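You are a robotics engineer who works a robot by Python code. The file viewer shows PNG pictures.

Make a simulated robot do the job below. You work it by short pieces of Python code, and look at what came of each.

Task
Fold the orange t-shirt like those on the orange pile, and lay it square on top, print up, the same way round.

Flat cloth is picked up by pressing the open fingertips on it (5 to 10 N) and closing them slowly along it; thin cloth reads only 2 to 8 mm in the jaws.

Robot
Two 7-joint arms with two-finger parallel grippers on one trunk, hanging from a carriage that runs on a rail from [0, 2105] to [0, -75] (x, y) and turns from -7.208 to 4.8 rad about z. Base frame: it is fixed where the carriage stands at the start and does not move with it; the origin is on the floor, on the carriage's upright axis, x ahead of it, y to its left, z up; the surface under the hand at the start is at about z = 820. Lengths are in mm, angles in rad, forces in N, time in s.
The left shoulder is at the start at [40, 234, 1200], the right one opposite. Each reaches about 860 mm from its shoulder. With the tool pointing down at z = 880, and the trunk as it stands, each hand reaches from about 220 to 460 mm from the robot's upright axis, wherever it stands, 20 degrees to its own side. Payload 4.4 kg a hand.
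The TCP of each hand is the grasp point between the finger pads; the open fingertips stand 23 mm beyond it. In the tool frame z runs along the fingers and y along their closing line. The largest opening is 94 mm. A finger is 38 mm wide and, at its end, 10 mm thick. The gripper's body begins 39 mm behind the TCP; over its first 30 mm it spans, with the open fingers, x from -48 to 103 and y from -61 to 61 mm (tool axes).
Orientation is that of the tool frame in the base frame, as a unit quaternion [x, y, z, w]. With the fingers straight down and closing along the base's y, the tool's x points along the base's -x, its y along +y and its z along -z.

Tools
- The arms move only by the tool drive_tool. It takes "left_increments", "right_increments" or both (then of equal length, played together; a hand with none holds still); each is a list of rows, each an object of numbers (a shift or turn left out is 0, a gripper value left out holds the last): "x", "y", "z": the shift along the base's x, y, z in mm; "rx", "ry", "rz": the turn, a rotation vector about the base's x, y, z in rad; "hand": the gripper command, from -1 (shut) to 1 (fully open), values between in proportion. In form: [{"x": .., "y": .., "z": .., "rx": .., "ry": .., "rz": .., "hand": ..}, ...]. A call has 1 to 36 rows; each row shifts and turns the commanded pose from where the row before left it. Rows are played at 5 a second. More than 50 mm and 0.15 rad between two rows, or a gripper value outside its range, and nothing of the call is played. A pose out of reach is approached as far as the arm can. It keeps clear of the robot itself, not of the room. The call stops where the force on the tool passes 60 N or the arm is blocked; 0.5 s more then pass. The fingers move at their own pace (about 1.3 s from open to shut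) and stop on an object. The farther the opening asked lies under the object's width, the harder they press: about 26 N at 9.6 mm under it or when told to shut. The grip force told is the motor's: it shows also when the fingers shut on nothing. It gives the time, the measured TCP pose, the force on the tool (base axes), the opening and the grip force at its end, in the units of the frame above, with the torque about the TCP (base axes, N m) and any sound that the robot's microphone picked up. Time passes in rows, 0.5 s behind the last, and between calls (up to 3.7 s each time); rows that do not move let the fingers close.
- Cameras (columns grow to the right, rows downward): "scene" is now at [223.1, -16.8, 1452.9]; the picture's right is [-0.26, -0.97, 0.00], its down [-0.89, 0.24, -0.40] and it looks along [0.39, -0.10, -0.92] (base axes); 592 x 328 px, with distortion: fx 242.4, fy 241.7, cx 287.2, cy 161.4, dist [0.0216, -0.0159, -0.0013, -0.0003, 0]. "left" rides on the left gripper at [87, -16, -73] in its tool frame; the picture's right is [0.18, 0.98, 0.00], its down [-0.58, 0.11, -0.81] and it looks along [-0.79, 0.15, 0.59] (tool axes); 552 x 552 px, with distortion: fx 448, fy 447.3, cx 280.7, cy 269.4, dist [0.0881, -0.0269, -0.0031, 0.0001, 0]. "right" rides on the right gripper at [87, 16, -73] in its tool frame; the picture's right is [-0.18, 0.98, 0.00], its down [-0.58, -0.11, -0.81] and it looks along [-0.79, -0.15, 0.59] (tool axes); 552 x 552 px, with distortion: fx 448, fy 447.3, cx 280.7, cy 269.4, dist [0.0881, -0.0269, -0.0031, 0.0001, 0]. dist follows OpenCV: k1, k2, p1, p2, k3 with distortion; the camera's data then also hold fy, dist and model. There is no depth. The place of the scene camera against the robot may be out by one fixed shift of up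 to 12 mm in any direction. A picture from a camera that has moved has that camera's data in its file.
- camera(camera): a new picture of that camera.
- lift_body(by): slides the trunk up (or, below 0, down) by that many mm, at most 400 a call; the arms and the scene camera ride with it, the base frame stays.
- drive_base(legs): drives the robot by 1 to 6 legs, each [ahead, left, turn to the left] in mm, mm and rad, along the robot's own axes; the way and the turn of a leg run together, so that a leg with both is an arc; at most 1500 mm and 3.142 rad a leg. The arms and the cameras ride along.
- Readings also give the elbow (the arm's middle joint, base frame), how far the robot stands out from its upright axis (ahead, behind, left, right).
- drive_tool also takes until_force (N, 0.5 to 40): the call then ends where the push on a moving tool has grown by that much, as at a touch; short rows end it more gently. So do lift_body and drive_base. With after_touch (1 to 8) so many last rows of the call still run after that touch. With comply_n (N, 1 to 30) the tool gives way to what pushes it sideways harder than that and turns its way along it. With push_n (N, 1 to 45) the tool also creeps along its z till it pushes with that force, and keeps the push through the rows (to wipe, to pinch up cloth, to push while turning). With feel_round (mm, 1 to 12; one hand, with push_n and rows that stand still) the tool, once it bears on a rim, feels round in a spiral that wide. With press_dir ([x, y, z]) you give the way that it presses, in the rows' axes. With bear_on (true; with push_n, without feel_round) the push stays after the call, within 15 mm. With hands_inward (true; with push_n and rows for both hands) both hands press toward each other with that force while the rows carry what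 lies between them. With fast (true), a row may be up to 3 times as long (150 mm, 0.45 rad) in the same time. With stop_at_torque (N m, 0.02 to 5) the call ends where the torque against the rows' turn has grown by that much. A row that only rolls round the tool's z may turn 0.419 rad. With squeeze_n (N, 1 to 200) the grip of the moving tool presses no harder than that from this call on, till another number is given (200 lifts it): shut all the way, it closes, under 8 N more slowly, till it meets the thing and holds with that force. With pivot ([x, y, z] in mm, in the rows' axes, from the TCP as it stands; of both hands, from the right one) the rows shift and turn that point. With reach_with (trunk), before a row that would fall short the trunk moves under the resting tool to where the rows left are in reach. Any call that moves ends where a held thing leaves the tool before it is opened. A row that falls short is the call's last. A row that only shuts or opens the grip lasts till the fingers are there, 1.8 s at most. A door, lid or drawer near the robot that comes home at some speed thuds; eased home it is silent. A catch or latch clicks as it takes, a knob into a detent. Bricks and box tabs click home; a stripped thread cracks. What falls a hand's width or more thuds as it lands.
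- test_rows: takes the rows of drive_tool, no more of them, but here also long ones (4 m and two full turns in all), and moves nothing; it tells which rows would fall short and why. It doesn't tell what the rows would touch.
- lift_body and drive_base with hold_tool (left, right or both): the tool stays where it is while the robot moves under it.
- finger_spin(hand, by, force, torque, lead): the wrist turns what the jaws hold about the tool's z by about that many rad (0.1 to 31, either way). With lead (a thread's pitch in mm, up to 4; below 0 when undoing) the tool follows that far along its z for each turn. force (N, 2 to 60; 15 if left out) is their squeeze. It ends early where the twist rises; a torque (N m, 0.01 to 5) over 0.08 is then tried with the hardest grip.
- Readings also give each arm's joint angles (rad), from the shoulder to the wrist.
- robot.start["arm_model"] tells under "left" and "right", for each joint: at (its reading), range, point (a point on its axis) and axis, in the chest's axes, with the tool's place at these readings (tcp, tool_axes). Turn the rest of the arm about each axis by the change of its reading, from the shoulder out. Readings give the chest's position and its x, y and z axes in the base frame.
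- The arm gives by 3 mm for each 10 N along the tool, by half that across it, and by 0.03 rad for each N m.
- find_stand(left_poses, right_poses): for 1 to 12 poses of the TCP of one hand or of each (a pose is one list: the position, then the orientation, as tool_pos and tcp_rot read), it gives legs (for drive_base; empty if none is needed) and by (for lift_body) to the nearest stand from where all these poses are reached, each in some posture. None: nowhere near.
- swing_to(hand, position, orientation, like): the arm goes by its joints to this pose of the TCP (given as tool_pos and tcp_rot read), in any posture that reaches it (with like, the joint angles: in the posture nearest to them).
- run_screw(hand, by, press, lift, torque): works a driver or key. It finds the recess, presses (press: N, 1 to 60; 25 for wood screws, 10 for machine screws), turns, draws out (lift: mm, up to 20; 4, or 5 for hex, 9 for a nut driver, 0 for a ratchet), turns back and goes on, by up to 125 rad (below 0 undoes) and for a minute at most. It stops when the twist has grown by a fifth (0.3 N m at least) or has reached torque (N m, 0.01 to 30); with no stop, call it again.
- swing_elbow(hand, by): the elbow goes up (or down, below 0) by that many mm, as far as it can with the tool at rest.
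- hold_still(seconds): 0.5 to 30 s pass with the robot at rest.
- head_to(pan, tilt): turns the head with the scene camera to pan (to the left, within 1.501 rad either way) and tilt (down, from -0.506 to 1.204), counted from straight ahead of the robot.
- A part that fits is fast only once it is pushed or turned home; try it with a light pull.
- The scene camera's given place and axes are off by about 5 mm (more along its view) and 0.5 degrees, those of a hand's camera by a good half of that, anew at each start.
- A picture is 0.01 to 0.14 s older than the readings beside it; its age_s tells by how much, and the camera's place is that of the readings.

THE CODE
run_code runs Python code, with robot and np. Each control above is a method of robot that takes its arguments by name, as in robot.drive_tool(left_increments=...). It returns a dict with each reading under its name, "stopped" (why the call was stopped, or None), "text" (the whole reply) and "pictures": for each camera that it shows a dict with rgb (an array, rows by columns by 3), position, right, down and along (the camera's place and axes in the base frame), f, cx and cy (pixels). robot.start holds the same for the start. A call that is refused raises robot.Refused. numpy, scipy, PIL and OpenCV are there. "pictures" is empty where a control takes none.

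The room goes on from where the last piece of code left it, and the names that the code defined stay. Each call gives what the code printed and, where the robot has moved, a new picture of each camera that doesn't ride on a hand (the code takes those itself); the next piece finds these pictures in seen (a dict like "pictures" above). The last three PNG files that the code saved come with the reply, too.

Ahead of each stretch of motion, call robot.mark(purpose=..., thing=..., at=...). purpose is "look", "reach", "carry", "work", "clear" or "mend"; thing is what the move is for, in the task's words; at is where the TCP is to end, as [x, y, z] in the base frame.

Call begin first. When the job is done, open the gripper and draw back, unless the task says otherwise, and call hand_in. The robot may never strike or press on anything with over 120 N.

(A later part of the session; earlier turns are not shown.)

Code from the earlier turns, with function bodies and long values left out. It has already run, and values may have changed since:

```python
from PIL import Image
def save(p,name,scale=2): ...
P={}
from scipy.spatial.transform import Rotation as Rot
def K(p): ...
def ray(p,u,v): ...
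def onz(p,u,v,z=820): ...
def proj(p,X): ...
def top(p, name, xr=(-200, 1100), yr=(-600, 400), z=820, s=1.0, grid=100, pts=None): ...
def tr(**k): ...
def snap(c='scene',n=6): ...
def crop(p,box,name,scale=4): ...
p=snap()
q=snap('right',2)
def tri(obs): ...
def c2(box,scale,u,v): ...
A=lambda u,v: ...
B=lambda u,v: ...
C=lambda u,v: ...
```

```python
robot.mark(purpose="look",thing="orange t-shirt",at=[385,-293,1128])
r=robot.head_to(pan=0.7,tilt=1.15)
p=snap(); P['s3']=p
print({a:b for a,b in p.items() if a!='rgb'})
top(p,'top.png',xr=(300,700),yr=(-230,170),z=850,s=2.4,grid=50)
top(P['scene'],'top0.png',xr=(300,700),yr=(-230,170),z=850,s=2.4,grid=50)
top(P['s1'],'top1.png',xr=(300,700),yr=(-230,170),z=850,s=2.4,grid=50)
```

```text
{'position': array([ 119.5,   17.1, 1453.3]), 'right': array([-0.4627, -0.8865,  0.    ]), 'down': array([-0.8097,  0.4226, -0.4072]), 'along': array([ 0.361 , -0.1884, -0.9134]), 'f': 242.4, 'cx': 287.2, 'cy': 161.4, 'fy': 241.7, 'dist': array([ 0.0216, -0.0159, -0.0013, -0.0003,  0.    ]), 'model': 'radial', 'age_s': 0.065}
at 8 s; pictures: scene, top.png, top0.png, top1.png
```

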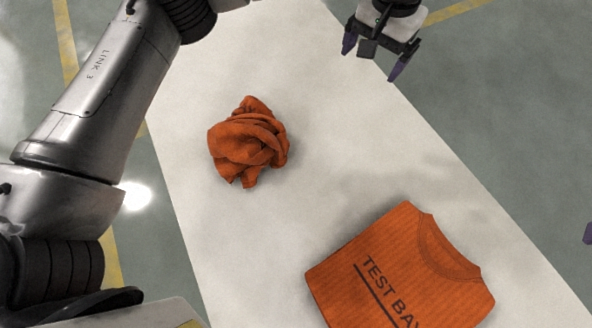

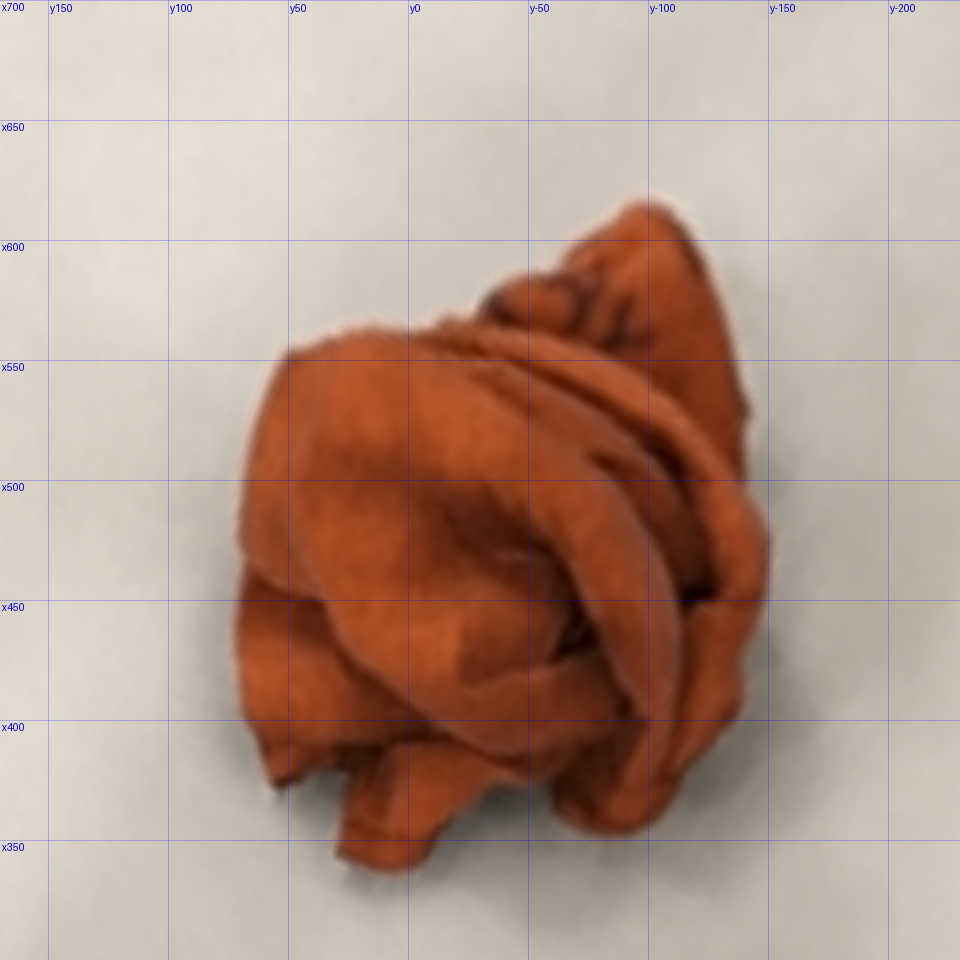

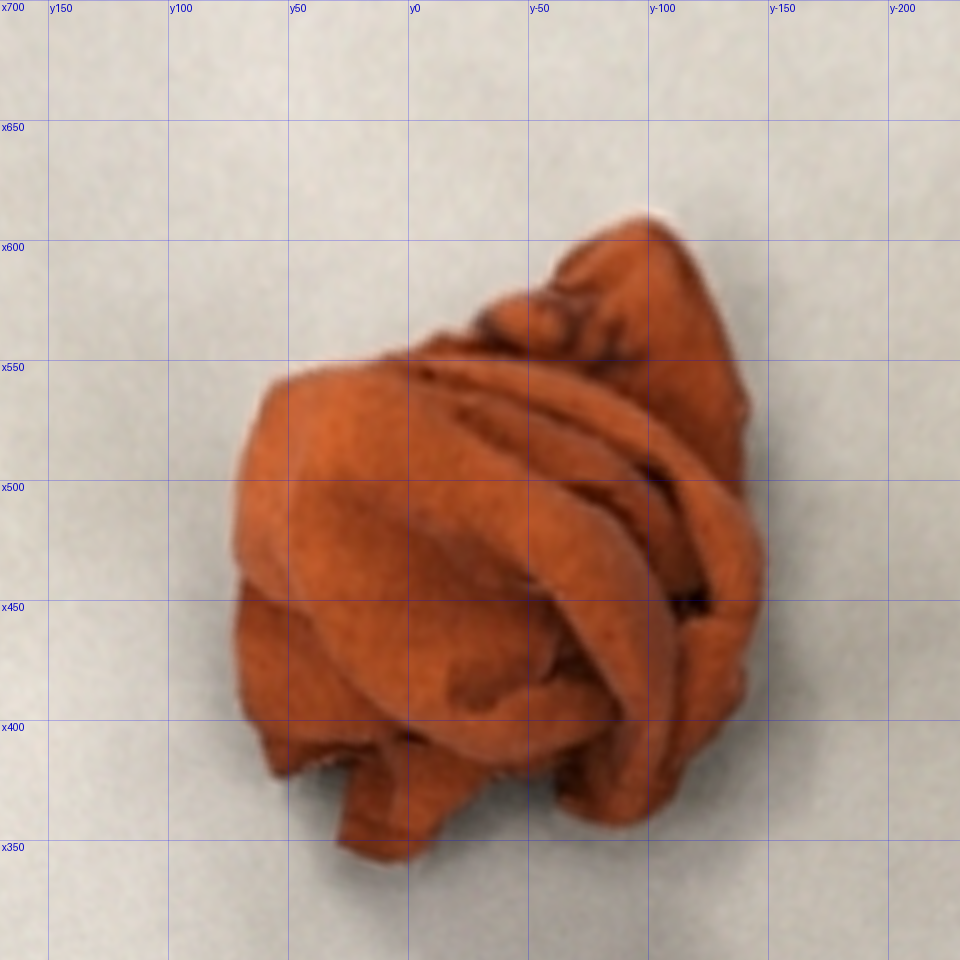

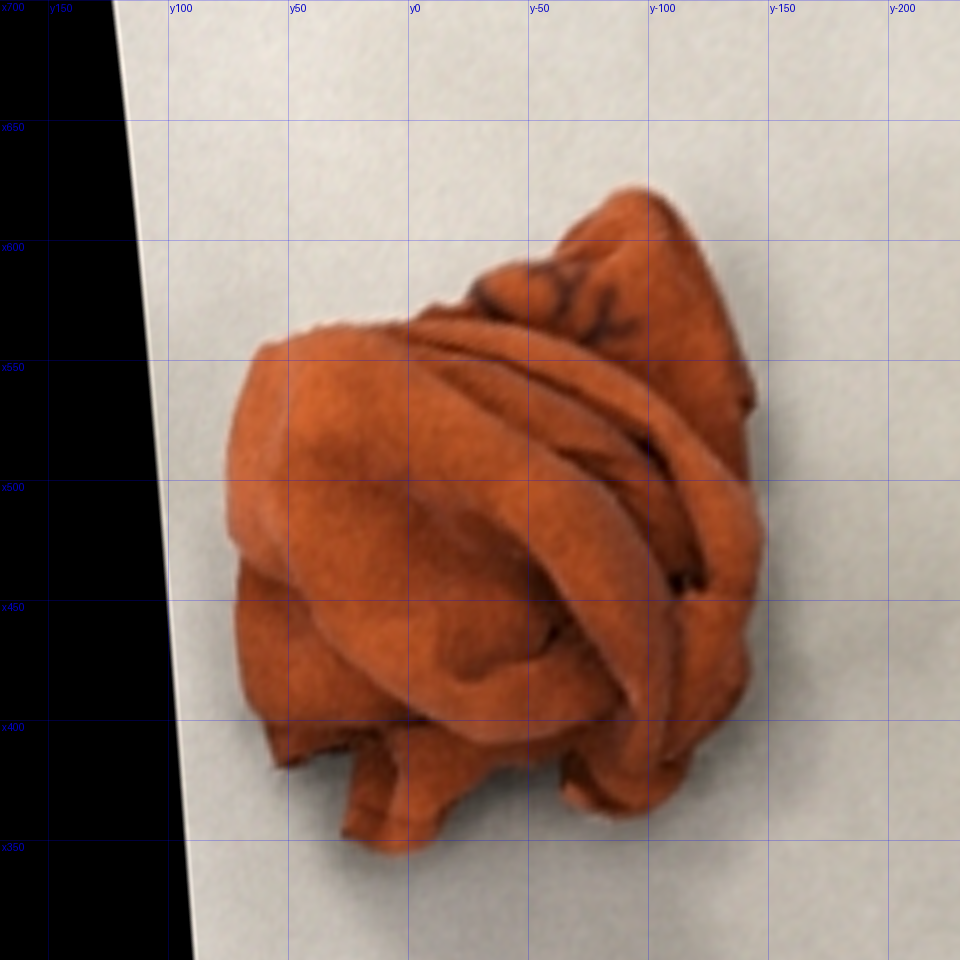

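```python
from scipy.optimize import least_squares
AM=robot.start['arm_model']
def fk(h,q,allp=False):
    m=AM[h]; R=np.eye(3); t=np.zeros(3); pts=[]
    for i in range(7):
        a=np.array(m['axis'][i],float); a/=np.linalg.norm(a); c=np.array(m['point'][i],float)
        pts.append(R@c+t)
        Ri=Rot.from_rotvec(a*(q[i]-m['at'][i])).as_matrix()
        t=R@(c-Ri@c)+t; R=R@Ri
    T=R@np.array(m['tcp'])+t; O=R@np.array(m['tool_axes']).T
    return (T,O,pts) if allp else (T,O)
def Rz(a): return Rot.from_rotvec([0,0,a]).as_matrix()
def ik(h,pos,O,stand,q0=None):
    y,psi,zc=stand
    p=Rz(-psi)@(np.array(pos,float)-[0,y,zc]); Oc=Rz(-psi)@O
    lo,hi=np.array(AM[h]['range']).T
    q0=np.clip(np.array(AM[h]['at'] if q0 is None else q0),lo+.031,hi-.031)
    def f(q):
        T,R=fk(h,q); return np.r_[(T-p)/200,Rot.from_matrix(R@Oc.T).as_rotvec(),0.004*(q-q0)]
    s=least_squares(f,q0,bounds=(lo+.03,hi-.03))
    return s.x,np.linalg.norm(s.fun[:3])*200,np.linalg.norm(s.fun[3:6])
DOWN=np.diag([-1.,1,-1])
def ori(yaw=0,pitch=0,roll=0):
    # yaw about base z; pitch>0 tips the fingers forward (away, along the yawed x); roll>0 tips them to the left
    return Rz(yaw)@Rot.from_rotvec([roll,0,0]).as_matrix()@Rot.from_rotvec([0,-pitch,0]).as_matrix()@DOWN
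ST={}
def upd(r):
    if 'left_tool_pos' in r:
        ST.update({k:v for k,v in r.items() if k not in('pictures',)})
    return r
def pose(h): return np.array(ST[h+'_tool_pos'],float),Rot.from_quat(ST[h+'_tcp_rot']).as_matrix()
def stand():
    a=np.array(ST['chest axes']);c=ST['chest position']; return c[1],np.arctan2(a[0][1],a[0][0]),c[2]
def show(r=None):
    r=r or ST
    print('t',r['time'],'stopped',r['stopped'],'stand',np.round(stand(),3))
    for h in('left','right'):
        print(' ',h,r[h+'_tool_pos'],r[h+'_tcp_rot'],'F',r[h+'_force'],'w',r[h+'_width'],'gf',r[h+'_finger_force'],'q',r[h+'_joint angles'])
    known=('time','left_','right_','trunk','robot x','stands','chest','head')
    for l in r['text'].split('\n'):
        if not l.startswith(known): print('  >',l)
upd(r); show()
def leg(y,psi):
    y0,p0,_=stand(); th=psi-p0
    V=np.eye(2) if abs(th)<1e-6 else np.array([[np.sin(th),-(1-np.cos(th))],[1-np.cos(th),np.sin(th)]])/th
    v=np.linalg.solve(V,Rz(-p0)[:2,:2]@np.array([0,y-y0]))
    return [float(v[0]),float(v[1]),float(th)]
from scipy.spatial.transform import Slerp
def plan(L=None,R=None,step=45,astep=0.135,start=None):
    """L,R: lists of waypoints (pos,O,hand[,n]) or None entries; same length if both."""
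    W={'left':L,'right':R}; W={h:w for h,w in W.items() if w}
    cur={h:(start[h] if start else pose(h)) for h in W}; rows={h:[] for h in W}
    for k in range(len(next(iter(W.values())))):
        n=1;tg={}
        for h,w in W.items():
            e=w[k] or (None,None,None)
            p=cur[h][0] if e[0] is None else np.array(e[0],float); O=cur[h][1] if e[1] is None else e[1]
            rv=Rot.from_matrix(O@cur[h][1].T).as_rotvec(); d=p-cur[h][0]
            n=max(n,int(np.ceil(np.linalg.norm(d)/step)),int(np.ceil(np.linalg.norm(rv)/astep)),e[3] if len(e)>3 else 1)
            tg[h]=(p,O,d,rv,e[2] if len(e)>2 else None)
        for h in W:
            p,O,d,rv,g=tg[h]
            for i in range(n):
                row=dict(zip(('x','y','z','rx','ry','rz'),map(float,np.r_[d/n,rv/n])))
                if g is not None: row['hand']=float(g)
                rows[h].append(row)
            cur[h]=(p,O)
    return {h+'_increments':rows[h] for h in W}
def test(pl):
    n=len(next(iter(pl.values())))
    if n>36:
        k=int(np.ceil(n/36)); pl2={}
        for h,rows in pl.items():
            pl2[h]=[]
            for i in range(0,n,k):
                g=rows[i:i+k]; Rr=Rot.identity()
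                for q in g: Rr=Rot.from_rotvec([q.get('rx',0),q.get('ry',0),q.get('rz',0)])*Rr
                pl2[h].append(dict(zip(('x','y','z','rx','ry','rz'),map(float,[sum(q.get(a,0) for q in g) for a in 'xyz']+list(Rr.as_rotvec())))))
        pl=pl2
    t=tr(**pl); print(n,'rows:',t); return t.startswith('every row')
def run(pl,**k):
    n=len(next(iter(pl.values())))
    for i in range(0,n,36):
        r=upd(robot.drive_tool(**{h:v[i:i+36] for h,v in pl.items()},**k))
        if r['stopped']: break
    show(); return r
def g(w): return float(np.clip(w/47.-1,-1,1))
for st in [(-50,0,1200),(-50,0,1400)]:
  for z,pit in [(1500,0.5),(1600,0.8),(1700,1.0),(1700,1.4),(1800,1.4)]:
    q,e1,e2=ik('right',[520,-100,z],ori(0.3,pit),st); print(st,z,pit,q.round(2),round(e1),round(e2,2))
print(leg(-50,0))
```

```text
t 7.7 stopped None stand [ 1.9540e+02 -1.1790e+00  1.1996e+03]
  left [384.5, -293.4, 1127.5] [0.556, 0.831, 0.0, 0.0] F [-0.9, 0.5, -0.4] w 94.1 gf 0.1 q [1.691, 0.545, -1.506, 1.435, 1.656, -1.709, 0.901]
  right [-87.2, -441.6, 1095.2] [0.556, 0.831, -0.001, 0.0] F [0.5, 0.0, 0.6] w 94.1 gf 0.0 q [1.606, 0.916, -1.461, 1.634, 1.599, -1.707, 0.719]
(-50, 0, 1200) 1500 0.5 [ 2.24  0.25 -1.26  1.15  1.68 -1.85  0.7 ] 0 0.0
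(-50, 0, 1200) 1600 0.8 [ 2.38  0.19 -1.26  0.97  1.57 -1.7   0.57] 0 0.0
(-50, 0, 1200) 1700 1.0 [ 2.56 -0.03 -1.32  0.39  1.58 -1.57  0.26] 0 0.0
(-50, 0, 1200) 1700 1.4 [ 2.43  0.25 -1.24  1.06  1.26 -1.27  0.66] 0 0.0
(-50, 0, 1200) 1800 1.4 [ 2.64 -0.11 -1.35  0.18  1.55 -1.18  0.15] 12 0.04
(-50, 0, 1400) 1500 0.5 [ 1.91  0.44 -1.31  1.74  1.52 -1.65  1.01] 0 0.0
(-50, 0, 1400) 1600 0.8 [ 2.04  0.45 -1.25  1.72  1.39 -1.59  0.99] 0 0.0
(-50, 0, 1400) 1700 1.0 [ 2.17  0.41 -1.22  1.57  1.34 -1.53  0.9 ] 0 0.0
(-50, 0, 1400) 1700 1.4 [ 2.05  0.48 -1.17  1.81  0.91 -1.38  1.07] 0 0.0
(-50, 0, 1400) 1800 1.4 [ 2.24  0.4  -1.19  1.5   1.08 -1.33  0.9 ] 0 0.0
[144.6950967094167, -216.2794108613961, 1.1792591418860365]
at 8 s; pictures: none, as the robot has not moved
```

```python
robot.mark(purpose="reach",thing="orange t-shirt",at=[352,8,845])
upd(robot.drive_base(legs=[leg(-40,-0.02)])); show()
upd(robot.head_to(pan=-0.1,tilt=1.15))
pl=plan(R=[([290,8,960],ori(0,-0.25),g(80))])
if test(pl):
    run(pl)
    q=snap('right',3); P['r1']=q; save(q,'right.png',1.6)
    p=snap(); save(p,'scene.png',2)
```

```text
t 11.0 stopped None stand [-4.0500e+01 -7.2000e-02  1.1996e+03]
  left [609.2, 85.1, 1127.7] [0.035, 0.999, 0.0, 0.001] F [-0.2, -0.3, -0.1] w 94.1 gf 0.1 q [1.691, 0.545, -1.506, 1.435, 1.656, -1.709, 0.901]
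  right [531.0, -403.1, 1095.3] [0.036, 0.999, -0.001, 0.001] F [0.6, 0.6, 0.5] w 94.1 gf 0.0 q [1.606, 0.916, -1.461, 1.634, 1.599, -1.709, 0.719]
12 rows: every row is in reach
t 15.4 stopped None stand [-4.0600e+01 -7.1000e-02  1.2004e+03]
  left [608.7, 85.2, 1127.5] [0.035, 0.999, 0.001, 0.0] F [-1.0, 0.0, -0.3] w 94.1 gf 0.0 q [1.689, 0.545, -1.508, 1.436, 1.655, -1.709, 0.901]
  right [288.9, 8.8, 959.6] [0.0, 0.992, -0.003, -0.124] F [0.6, -0.1, 0.3] w 80.0 gf 0.1 q [1.34, 0.106, -1.62, 2.019, 1.573, -1.545, 1.843]
  > right joints allow a turn about the tool's z of: [1.047, -4.712]
at 15 s; pictures: scene, right.png, scene.png
```

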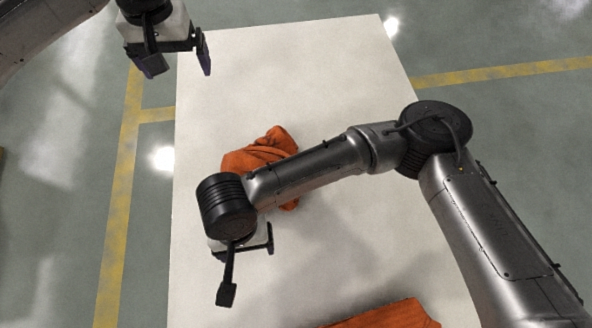

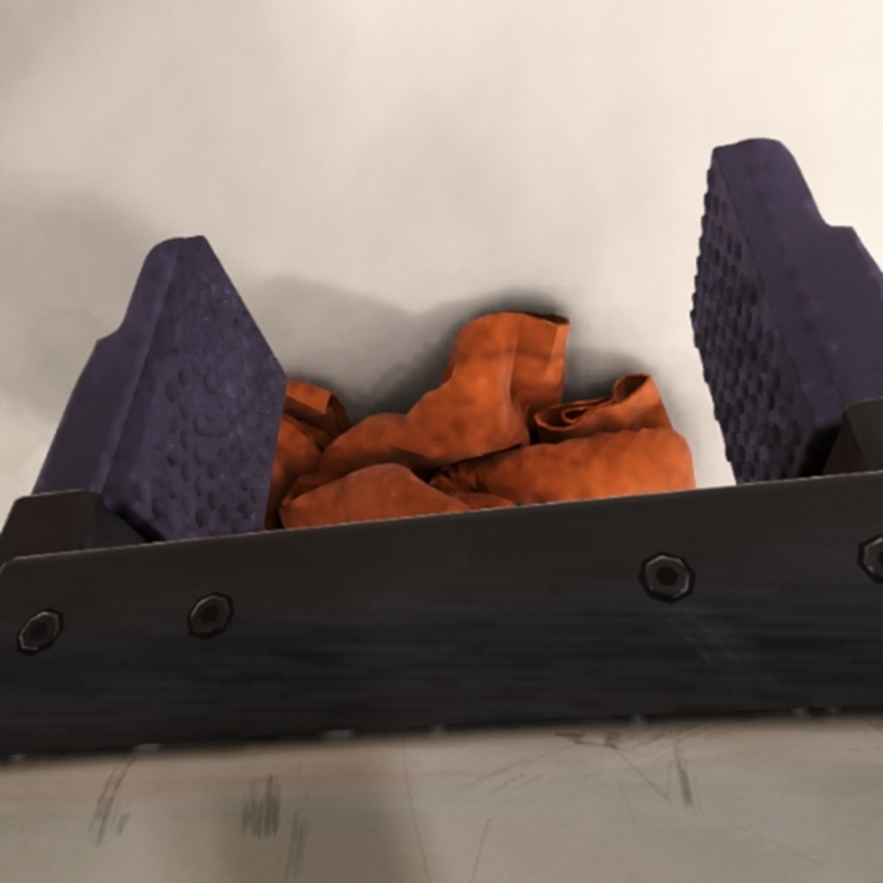

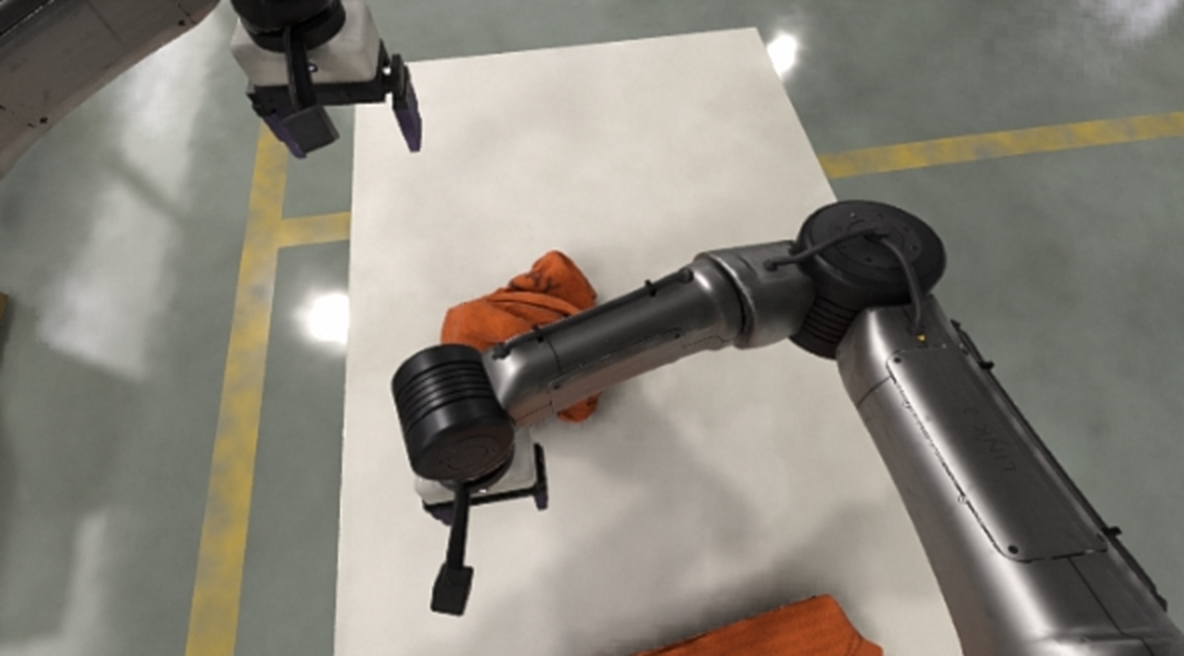

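```python
q=P['r1']
im=Image.fromarray(q['rgb']).crop((160,170,450,340)).rotate(180); im.resize((290*4,170*4),Image.BICUBIC).save('crop.png')
top(q,'top.png',xr=(300,500),yr=(-130,100),z=850,s=4,grid=50)
def back(p,X): return (p,)+tuple(proj(p,X)[0])
print(tri([(q,569/1.6,318/1.6),back(P['s3'],[344,29,850]),back(P['scene'],[349,29,850])]))
print(tri([(q,485/1.6,314/1.6),back(P['s3'],[338,0,850]),back(P['scene'],[341,0,850])]))
print(tri([(q,648/1.6,375/1.6),back(P['s3'],[372,54,850]),back(P['scene'],[377,54,850])]))
```

```text
(array([349.72114916,  30.65395439, 840.90087573]), [array([-4.8, -1.4]), array([-0.9, -0.5]), array([-0.3,  0.6])])
(array([342.60724599,   1.92592129, 842.09393867]), [array([-7.6, -2.2]), array([-1. , -0.2]), array([-0.7,  0.2])])
(array([377.87522727,  56.09670889, 840.66735419]), [array([-4.7, -0.3]), array([-0.8, -0.4]), array([-0.3,  0.7])])
at 15 s; pictures: crop.png, top.png
```

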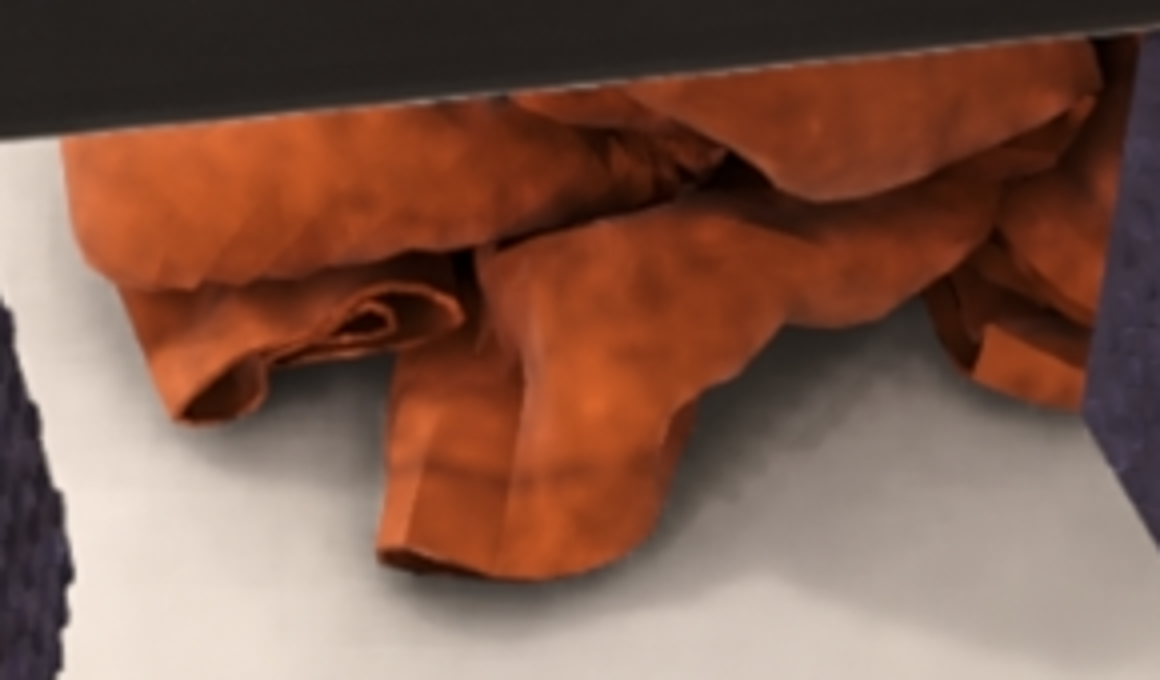

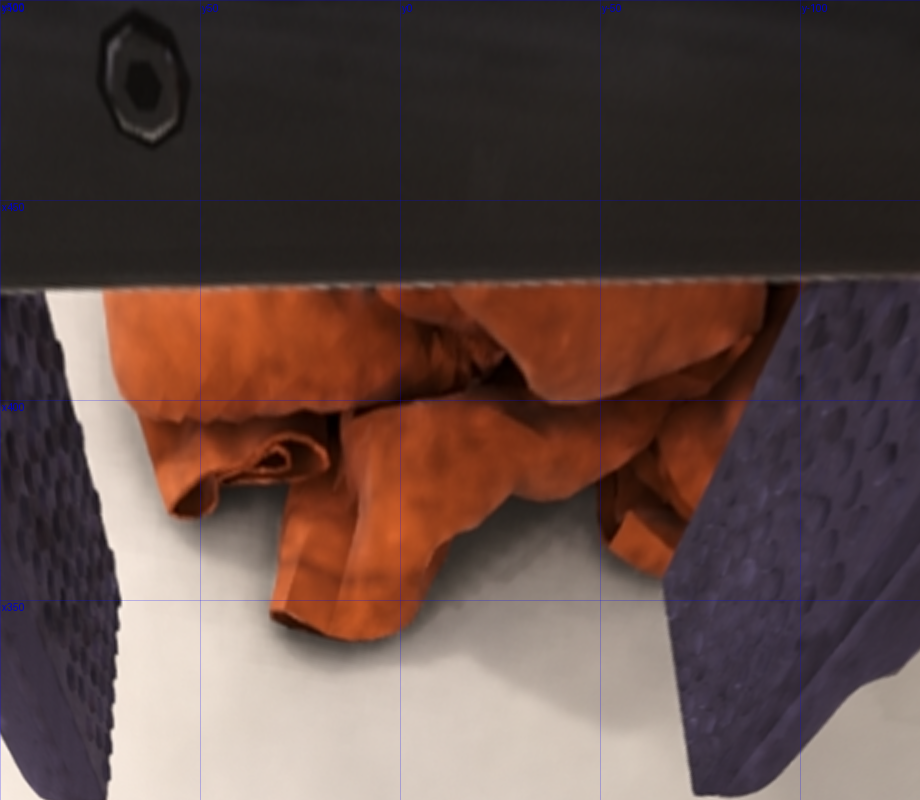

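```python
robot.mark(purpose="reach",thing="orange t-shirt",at=[357,10,843])
run(plan(R=[([352,10,895],ori(0,0),g(68)),([357,10,862],None,None)],step=35))
r=run(plan(R=[([357,10,834],None,None)],step=5),until_force=6)
q=snap('right',1); save(q,'right.png',1.3)
```

```text
t 16.7 stopped None stand [-4.0800e+01 -7.1000e-02  1.1996e+03]
  left [608.7, 84.9, 1127.7] [0.035, 0.999, 0.0, 0.0] F [-0.9, -0.5, 0.1] w 94.1 gf 0.1 q [1.691, 0.545, -1.506, 1.435, 1.656, -1.709, 0.901]
  right [357.6, 9.2, 862.2] [-0.001, 1.0, 0.003, 0.001] F [1.1, 0.1, 1.4] w 68.0 gf 0.0 q [1.281, 0.105, -1.796, 1.847, 1.218, -1.408, 1.73]
  > right joints allow a turn about the tool's z of: [1.571, -4.712]
t 18.4 stopped stopped in row 6 (right hand): the force on the tool changed by as much as was asked; the commanded pose now lies on the row's line, as far along as the tool got stand [-4.0800e+01 -7.1000e-02  1.1995e+03]
  left [608.8, 85.0, 1127.5] [0.035, 0.999, 0.0, 0.0] F [-0.4, -0.4, -0.2] w 94.1 gf 0.0 q [1.691, 0.545, -1.506, 1.435, 1.656, -1.709, 0.901]
  right [356.4, 10.1, 843.2] [-0.001, 1.0, 0.002, 0.001] F [0.3, 1.0, 0.7] w 68.0 gf 0.1 q [1.25, 0.099, -1.815, 1.82, 1.185, -1.393, 1.721]
  > right joints allow a turn about the tool's z of: [1.745, -4.712]
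  > stopped in row 6 (right hand): the force on the tool changed by as much as was asked; the commanded pose now lies on the row's line, as far along as the tool got
at 18 s; pictures: scene, right.png
```

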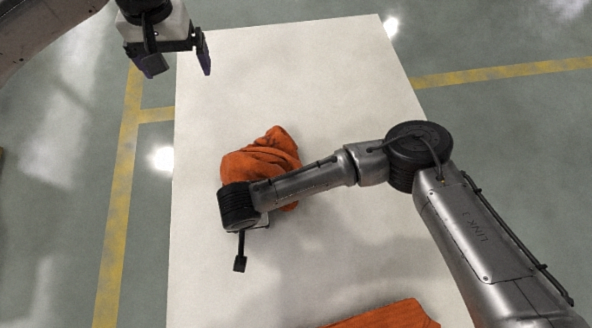

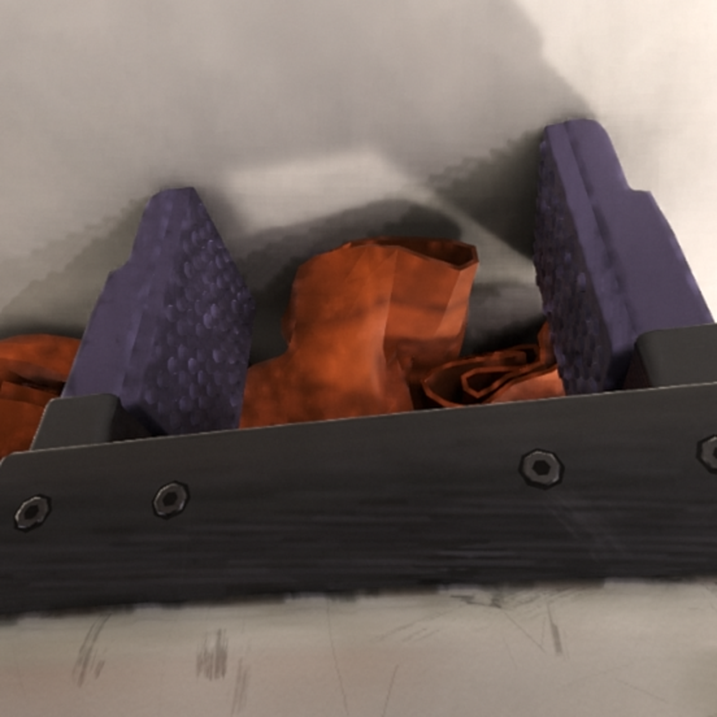

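```python
rows=[{'x':1.5,'hand':g(50)},{'x':1.5,'hand':g(35)},{'x':1.5,'hand':g(20)},{'hand':g(8)},{'hand':-1},{},{}]
run({'right_increments':rows})
q=snap('right',1); save(q,'right.png',1.3)
```

```text
t 25.2 stopped None stand [-4.0800e+01 -7.1000e-02  1.1995e+03]
  left [608.8, 84.8, 1127.5] [0.035, 0.999, 0.0, 0.0] F [-0.3, -0.3, -0.3] w 94.1 gf 0.1 q [1.691, 0.545, -1.506, 1.435, 1.656, -1.709, 0.901]
  right [361.5, 10.0, 843.3] [0.0, 1.0, 0.001, 0.001] F [0.1, 1.0, 0.7] w 6.5 gf 5.1 q [1.251, 0.099, -1.812, 1.805, 1.19, -1.391, 1.709]
  > right joints allow a turn about the tool's z of: [1.745, -4.712]
at 25 s; pictures: scene, right.png
```

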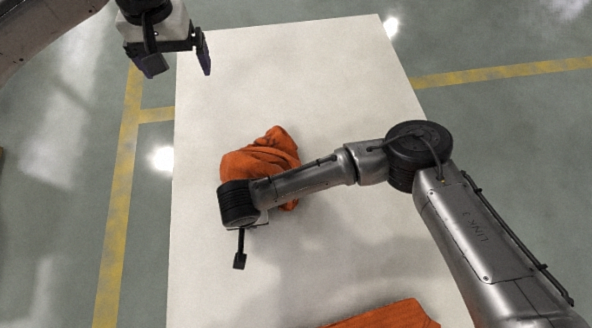

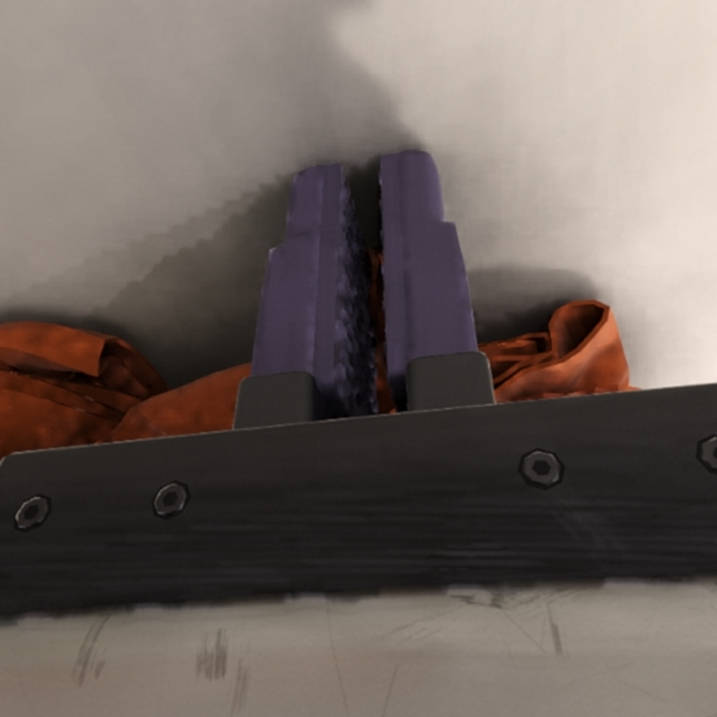

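```python
robot.mark(purpose="work",thing="orange t-shirt",at=[500,-100,1680])
pl=plan(R=[([400,0,1000],ori(0,0),-1),([470,-60,1350],ori(0.2,0.5),-1),([500,-100,1680],ori(0.3,1.15),-1)],step=36)
if test(pl):
    run(pl)
p=snap(n=2); save(p,'scene.png',2)
```

```text
26 rows: every row is in reach
t 31.1 stopped None stand [-4.0800e+01 -7.1000e-02  1.1997e+03]
  left [608.7, 84.8, 1127.5] [0.035, 0.999, 0.0, 0.0] F [-0.3, -0.3, 1.1] w 94.1 gf 0.0 q [1.691, 0.545, -1.506, 1.435, 1.656, -1.709, 0.901]
  right [500.3, -100.5, 1679.0] [-0.128, 0.83, 0.082, 0.536] F [-0.7, 1.0, -1.7] w 6.3 gf 4.6 q [2.405, 0.14, -1.094, 0.923, 1.344, -1.511, 0.527]
  > right joints allow a turn about the tool's z of: [2.443, -3.491]
at 32 s; pictures: scene, scene.png
```

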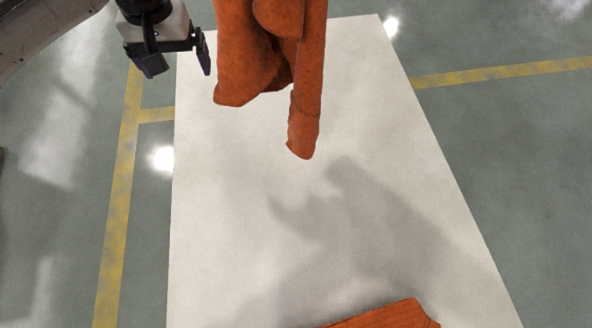

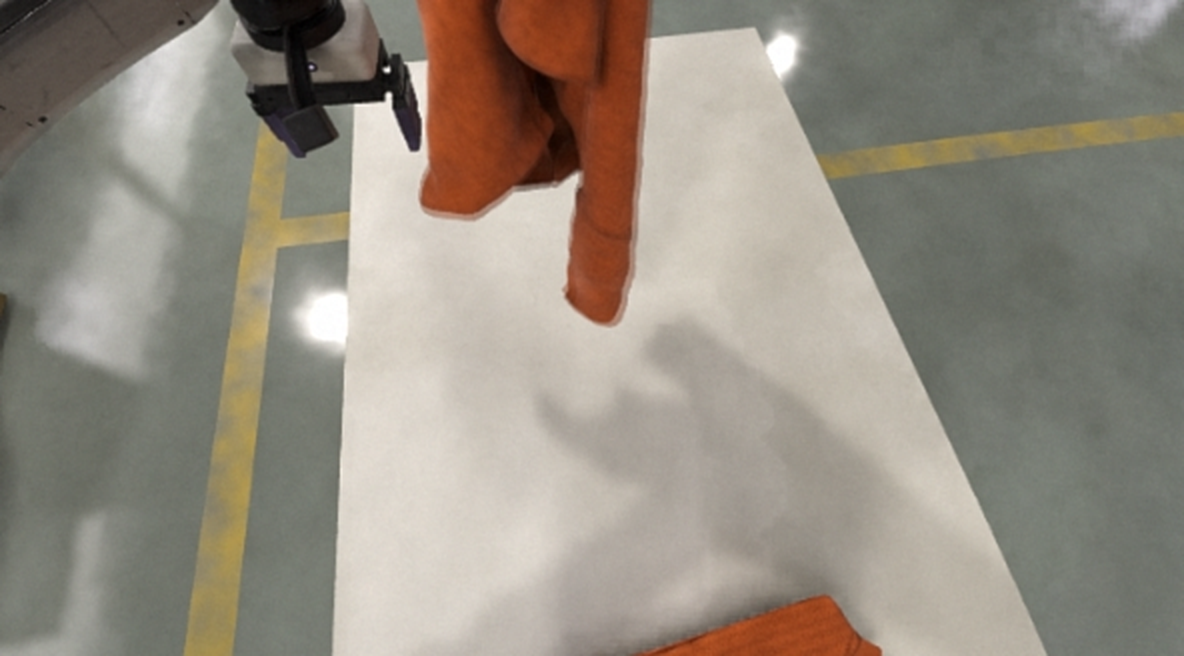

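```python
P['h1']=snap(n=3)
robot.mark(purpose="look",thing="orange t-shirt",at=[500,-100,1680])
upd(robot.head_to(pan=-0.2,tilt=0.55))
p=snap(n=3); P['h2']=p; crop(p,(150,0,450,328),'a.png',3)
upd(robot.head_to(pan=-0.2,tilt=-0.15))
p=snap(n=3); P['h3']=p; crop(p,(150,0,450,328),'b.png',3)
show()
```

```text
t 36.5 stopped None stand [-4.0800e+01 -7.1000e-02  1.1997e+03]
  left [608.7, 84.9, 1127.5] [0.035, 0.999, 0.0, 0.0] F [-0.3, -0.2, 1.1] w 94.1 gf 0.1 q [1.691, 0.545, -1.508, 1.435, 1.656, -1.709, 0.901]
  right [500.5, -100.6, 1678.8] [-0.127, 0.83, 0.082, 0.536] F [-0.6, 0.9, -1.6] w 6.3 gf 4.7 q [2.405, 0.14, -1.094, 0.925, 1.342, -1.511, 0.529]
at 37 s; pictures: scene, a.png, b.png
```

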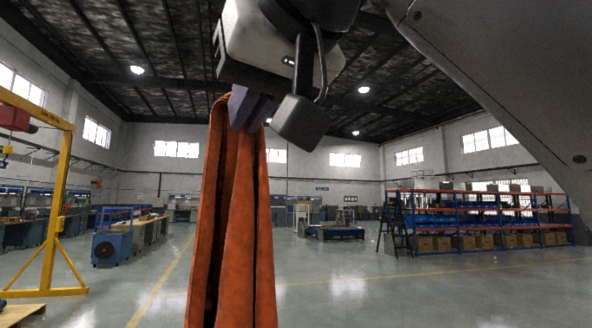

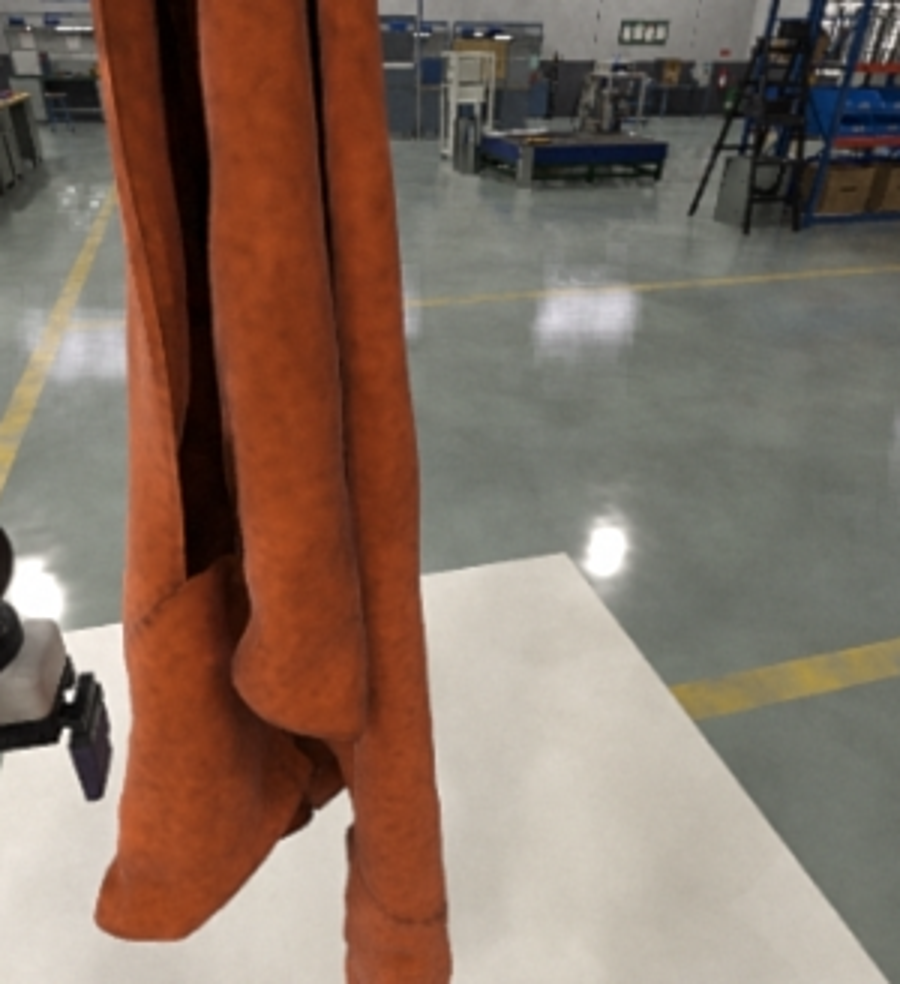

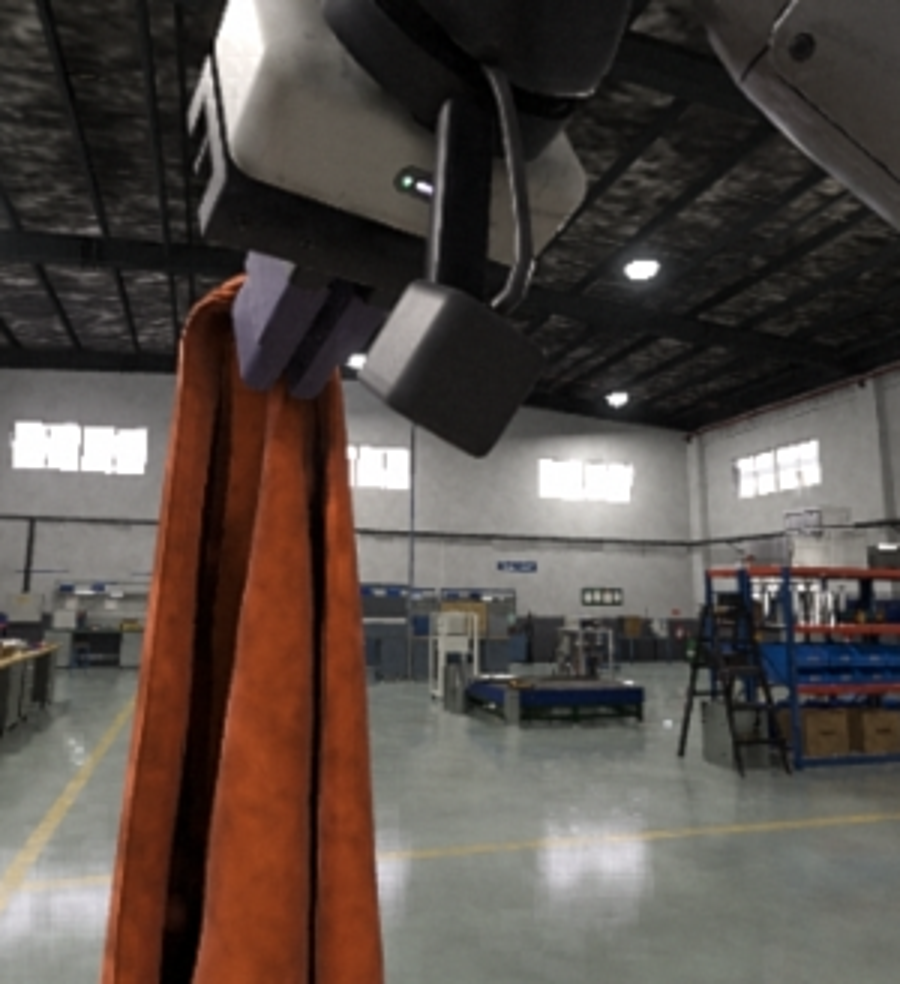

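```python
def onx(p,u,v,x):
    d=ray(p,u,v); o=np.asarray(p['position'],float); return o+d*(x-o[0])/d[0]
for k in('h1','h2','h3'): print(P[k]['position'])
crop(P['h1'],(190,0,350,170),'a.png',6)
crop(P['h2'],(170,150,320,328),'b.png',6)
for x in(450,480,510,540):
    print(x,'lobe',onx(P['h2'],*c2((150,0),3,320,738),x).round(),onx(P['h1'],285,40,x).round(),'sleeveL',onx(P['h2'],*c2((150,0),3,100,925),x).round(),onx(P['h1'],214,101,x).round(),'low',onx(P['h1'],305,159,x).round())
```

```text
[ 224.2  -63.4 1453.4]
[ 258.6  -79.9 1505.6]
[ 256.3  -79.2 1580.2]
450 lobe [ 450.  -96. 1275.] [ 450. -100. 1265.] sleeveL [ 450.    2. 1191.] [ 450.   -0. 1182.] low [ 450. -144.  937.]
480 lobe [ 480.  -98. 1238.] [ 480. -105. 1240.] sleeveL [ 480.   14. 1141.] [ 480.    8. 1146.] low [ 480. -155.  869.]
510 lobe [ 510. -101. 1202.] [ 510. -109. 1215.] sleeveL [ 510.   27. 1092.] [ 510.   17. 1110.] low [ 510. -166.  800.]
540 lobe [ 540. -103. 1166.] [ 540. -114. 1190.] sleeveL [ 540.   40. 1043.] [ 540.   25. 1074.] low [ 540. -177.  731.]
at 37 s; pictures: a.png, b.png
```

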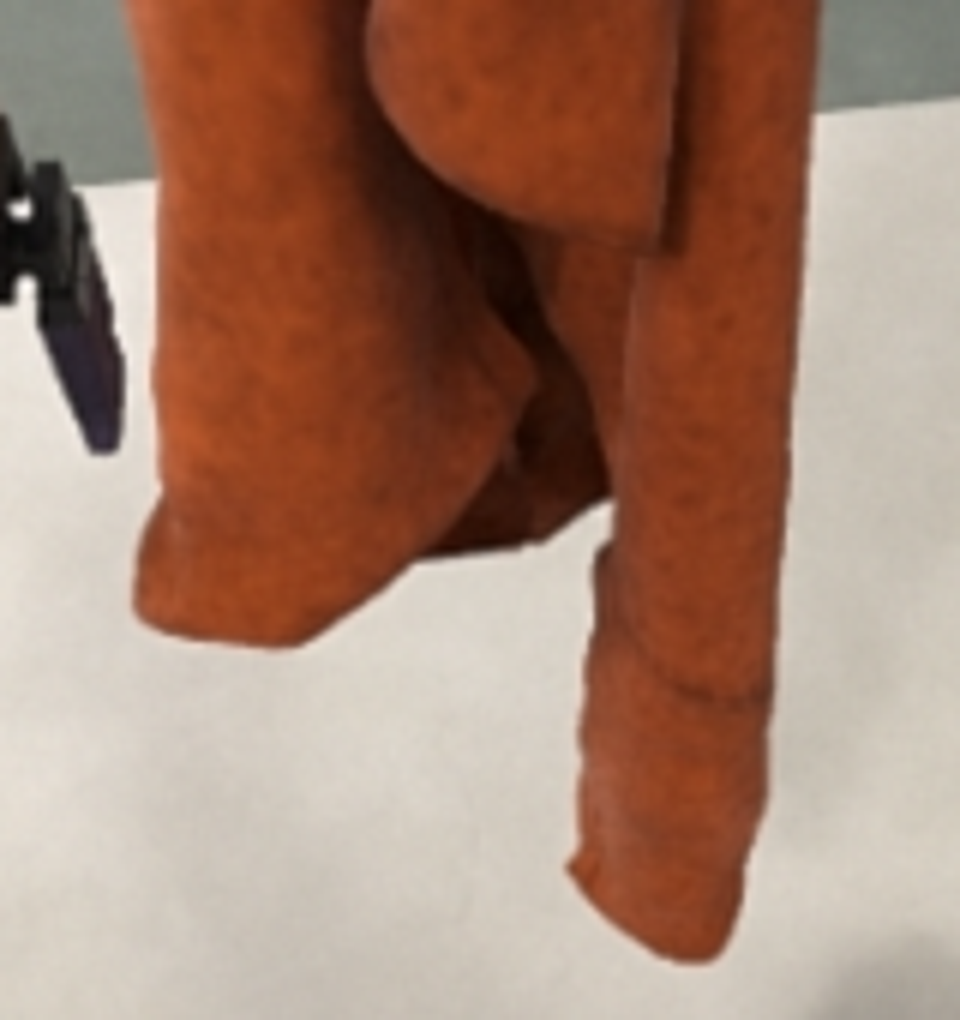

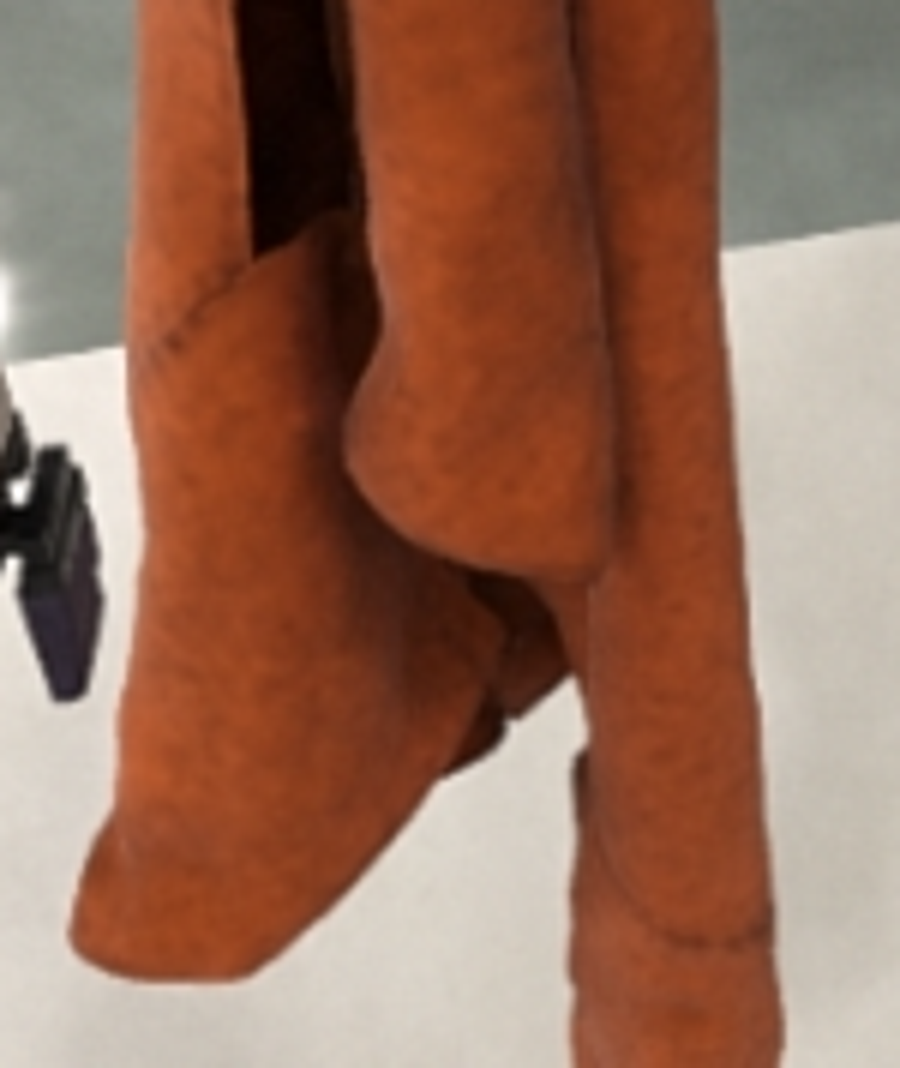

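```python
robot.mark(purpose="reach",thing="hem corner of the orange t-shirt",at=[470,-80,1240])
pl=plan(L=[([540,190,1190],ori(-0.3,0.3),1),([370,110,1260],ori(-0.85,1.1),1)])
if test(pl):
    run(pl)
    q=snap('left',3); P['l1']=q
    Image.fromarray(q['rgb']).rotate(180).resize((1104,1104),Image.BICUBIC).save('left.png')
```

```text
12 rows: left hand would fall short: row 12 (row 12: joint 4 at its end (1 is at the shoulder); short by 26.0 mm and 0.122 rad; the last pose is in reach with the trunk moved by -50.0 mm; with reach_with the robot looks for a place from which the rows are in reach)
at 37 s; pictures: scene
```

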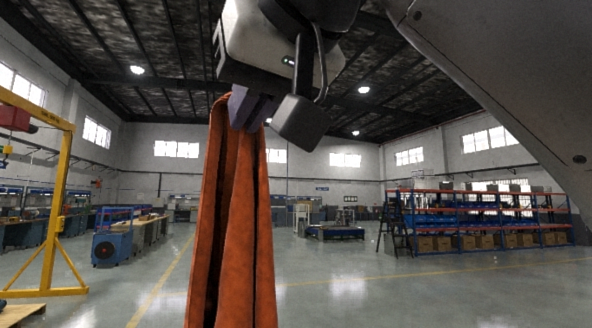

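```python
pl=plan(L=[([550,180,1190],ori(-0.3,0.3),1),([400,90,1250],ori(-1.0,1.0),1)])
if test(pl):
    run(pl)
    q=snap('left',3); P['l1']=q
    Image.fromarray(q['rgb']).rotate(180).resize((1104,1104),Image.BICUBIC).save('left.png')
```

```text
11 rows: every row is in reach
t 39.2 stopped None stand [-4.0900e+01 -7.1000e-02  1.1993e+03]
  left [398.6, 90.6, 1249.9] [0.421, 0.77, -0.226, 0.423] F [1.9, -2.8, 2.2] w 94.1 gf 0.0 q [1.665, 1.147, -1.131, 2.443, 1.55, -0.97, 0.522]
  right [500.5, -100.7, 1679.4] [-0.127, 0.83, 0.082, 0.536] F [-1.0, 1.4, -2.2] w 6.3 gf 4.7 q [2.407, 0.138, -1.094, 0.918, 1.344, -1.511, 0.525]
  > left joints allow a turn about the tool's z of: [3.491, -2.443]
at 39 s; pictures: scene, left.png
```

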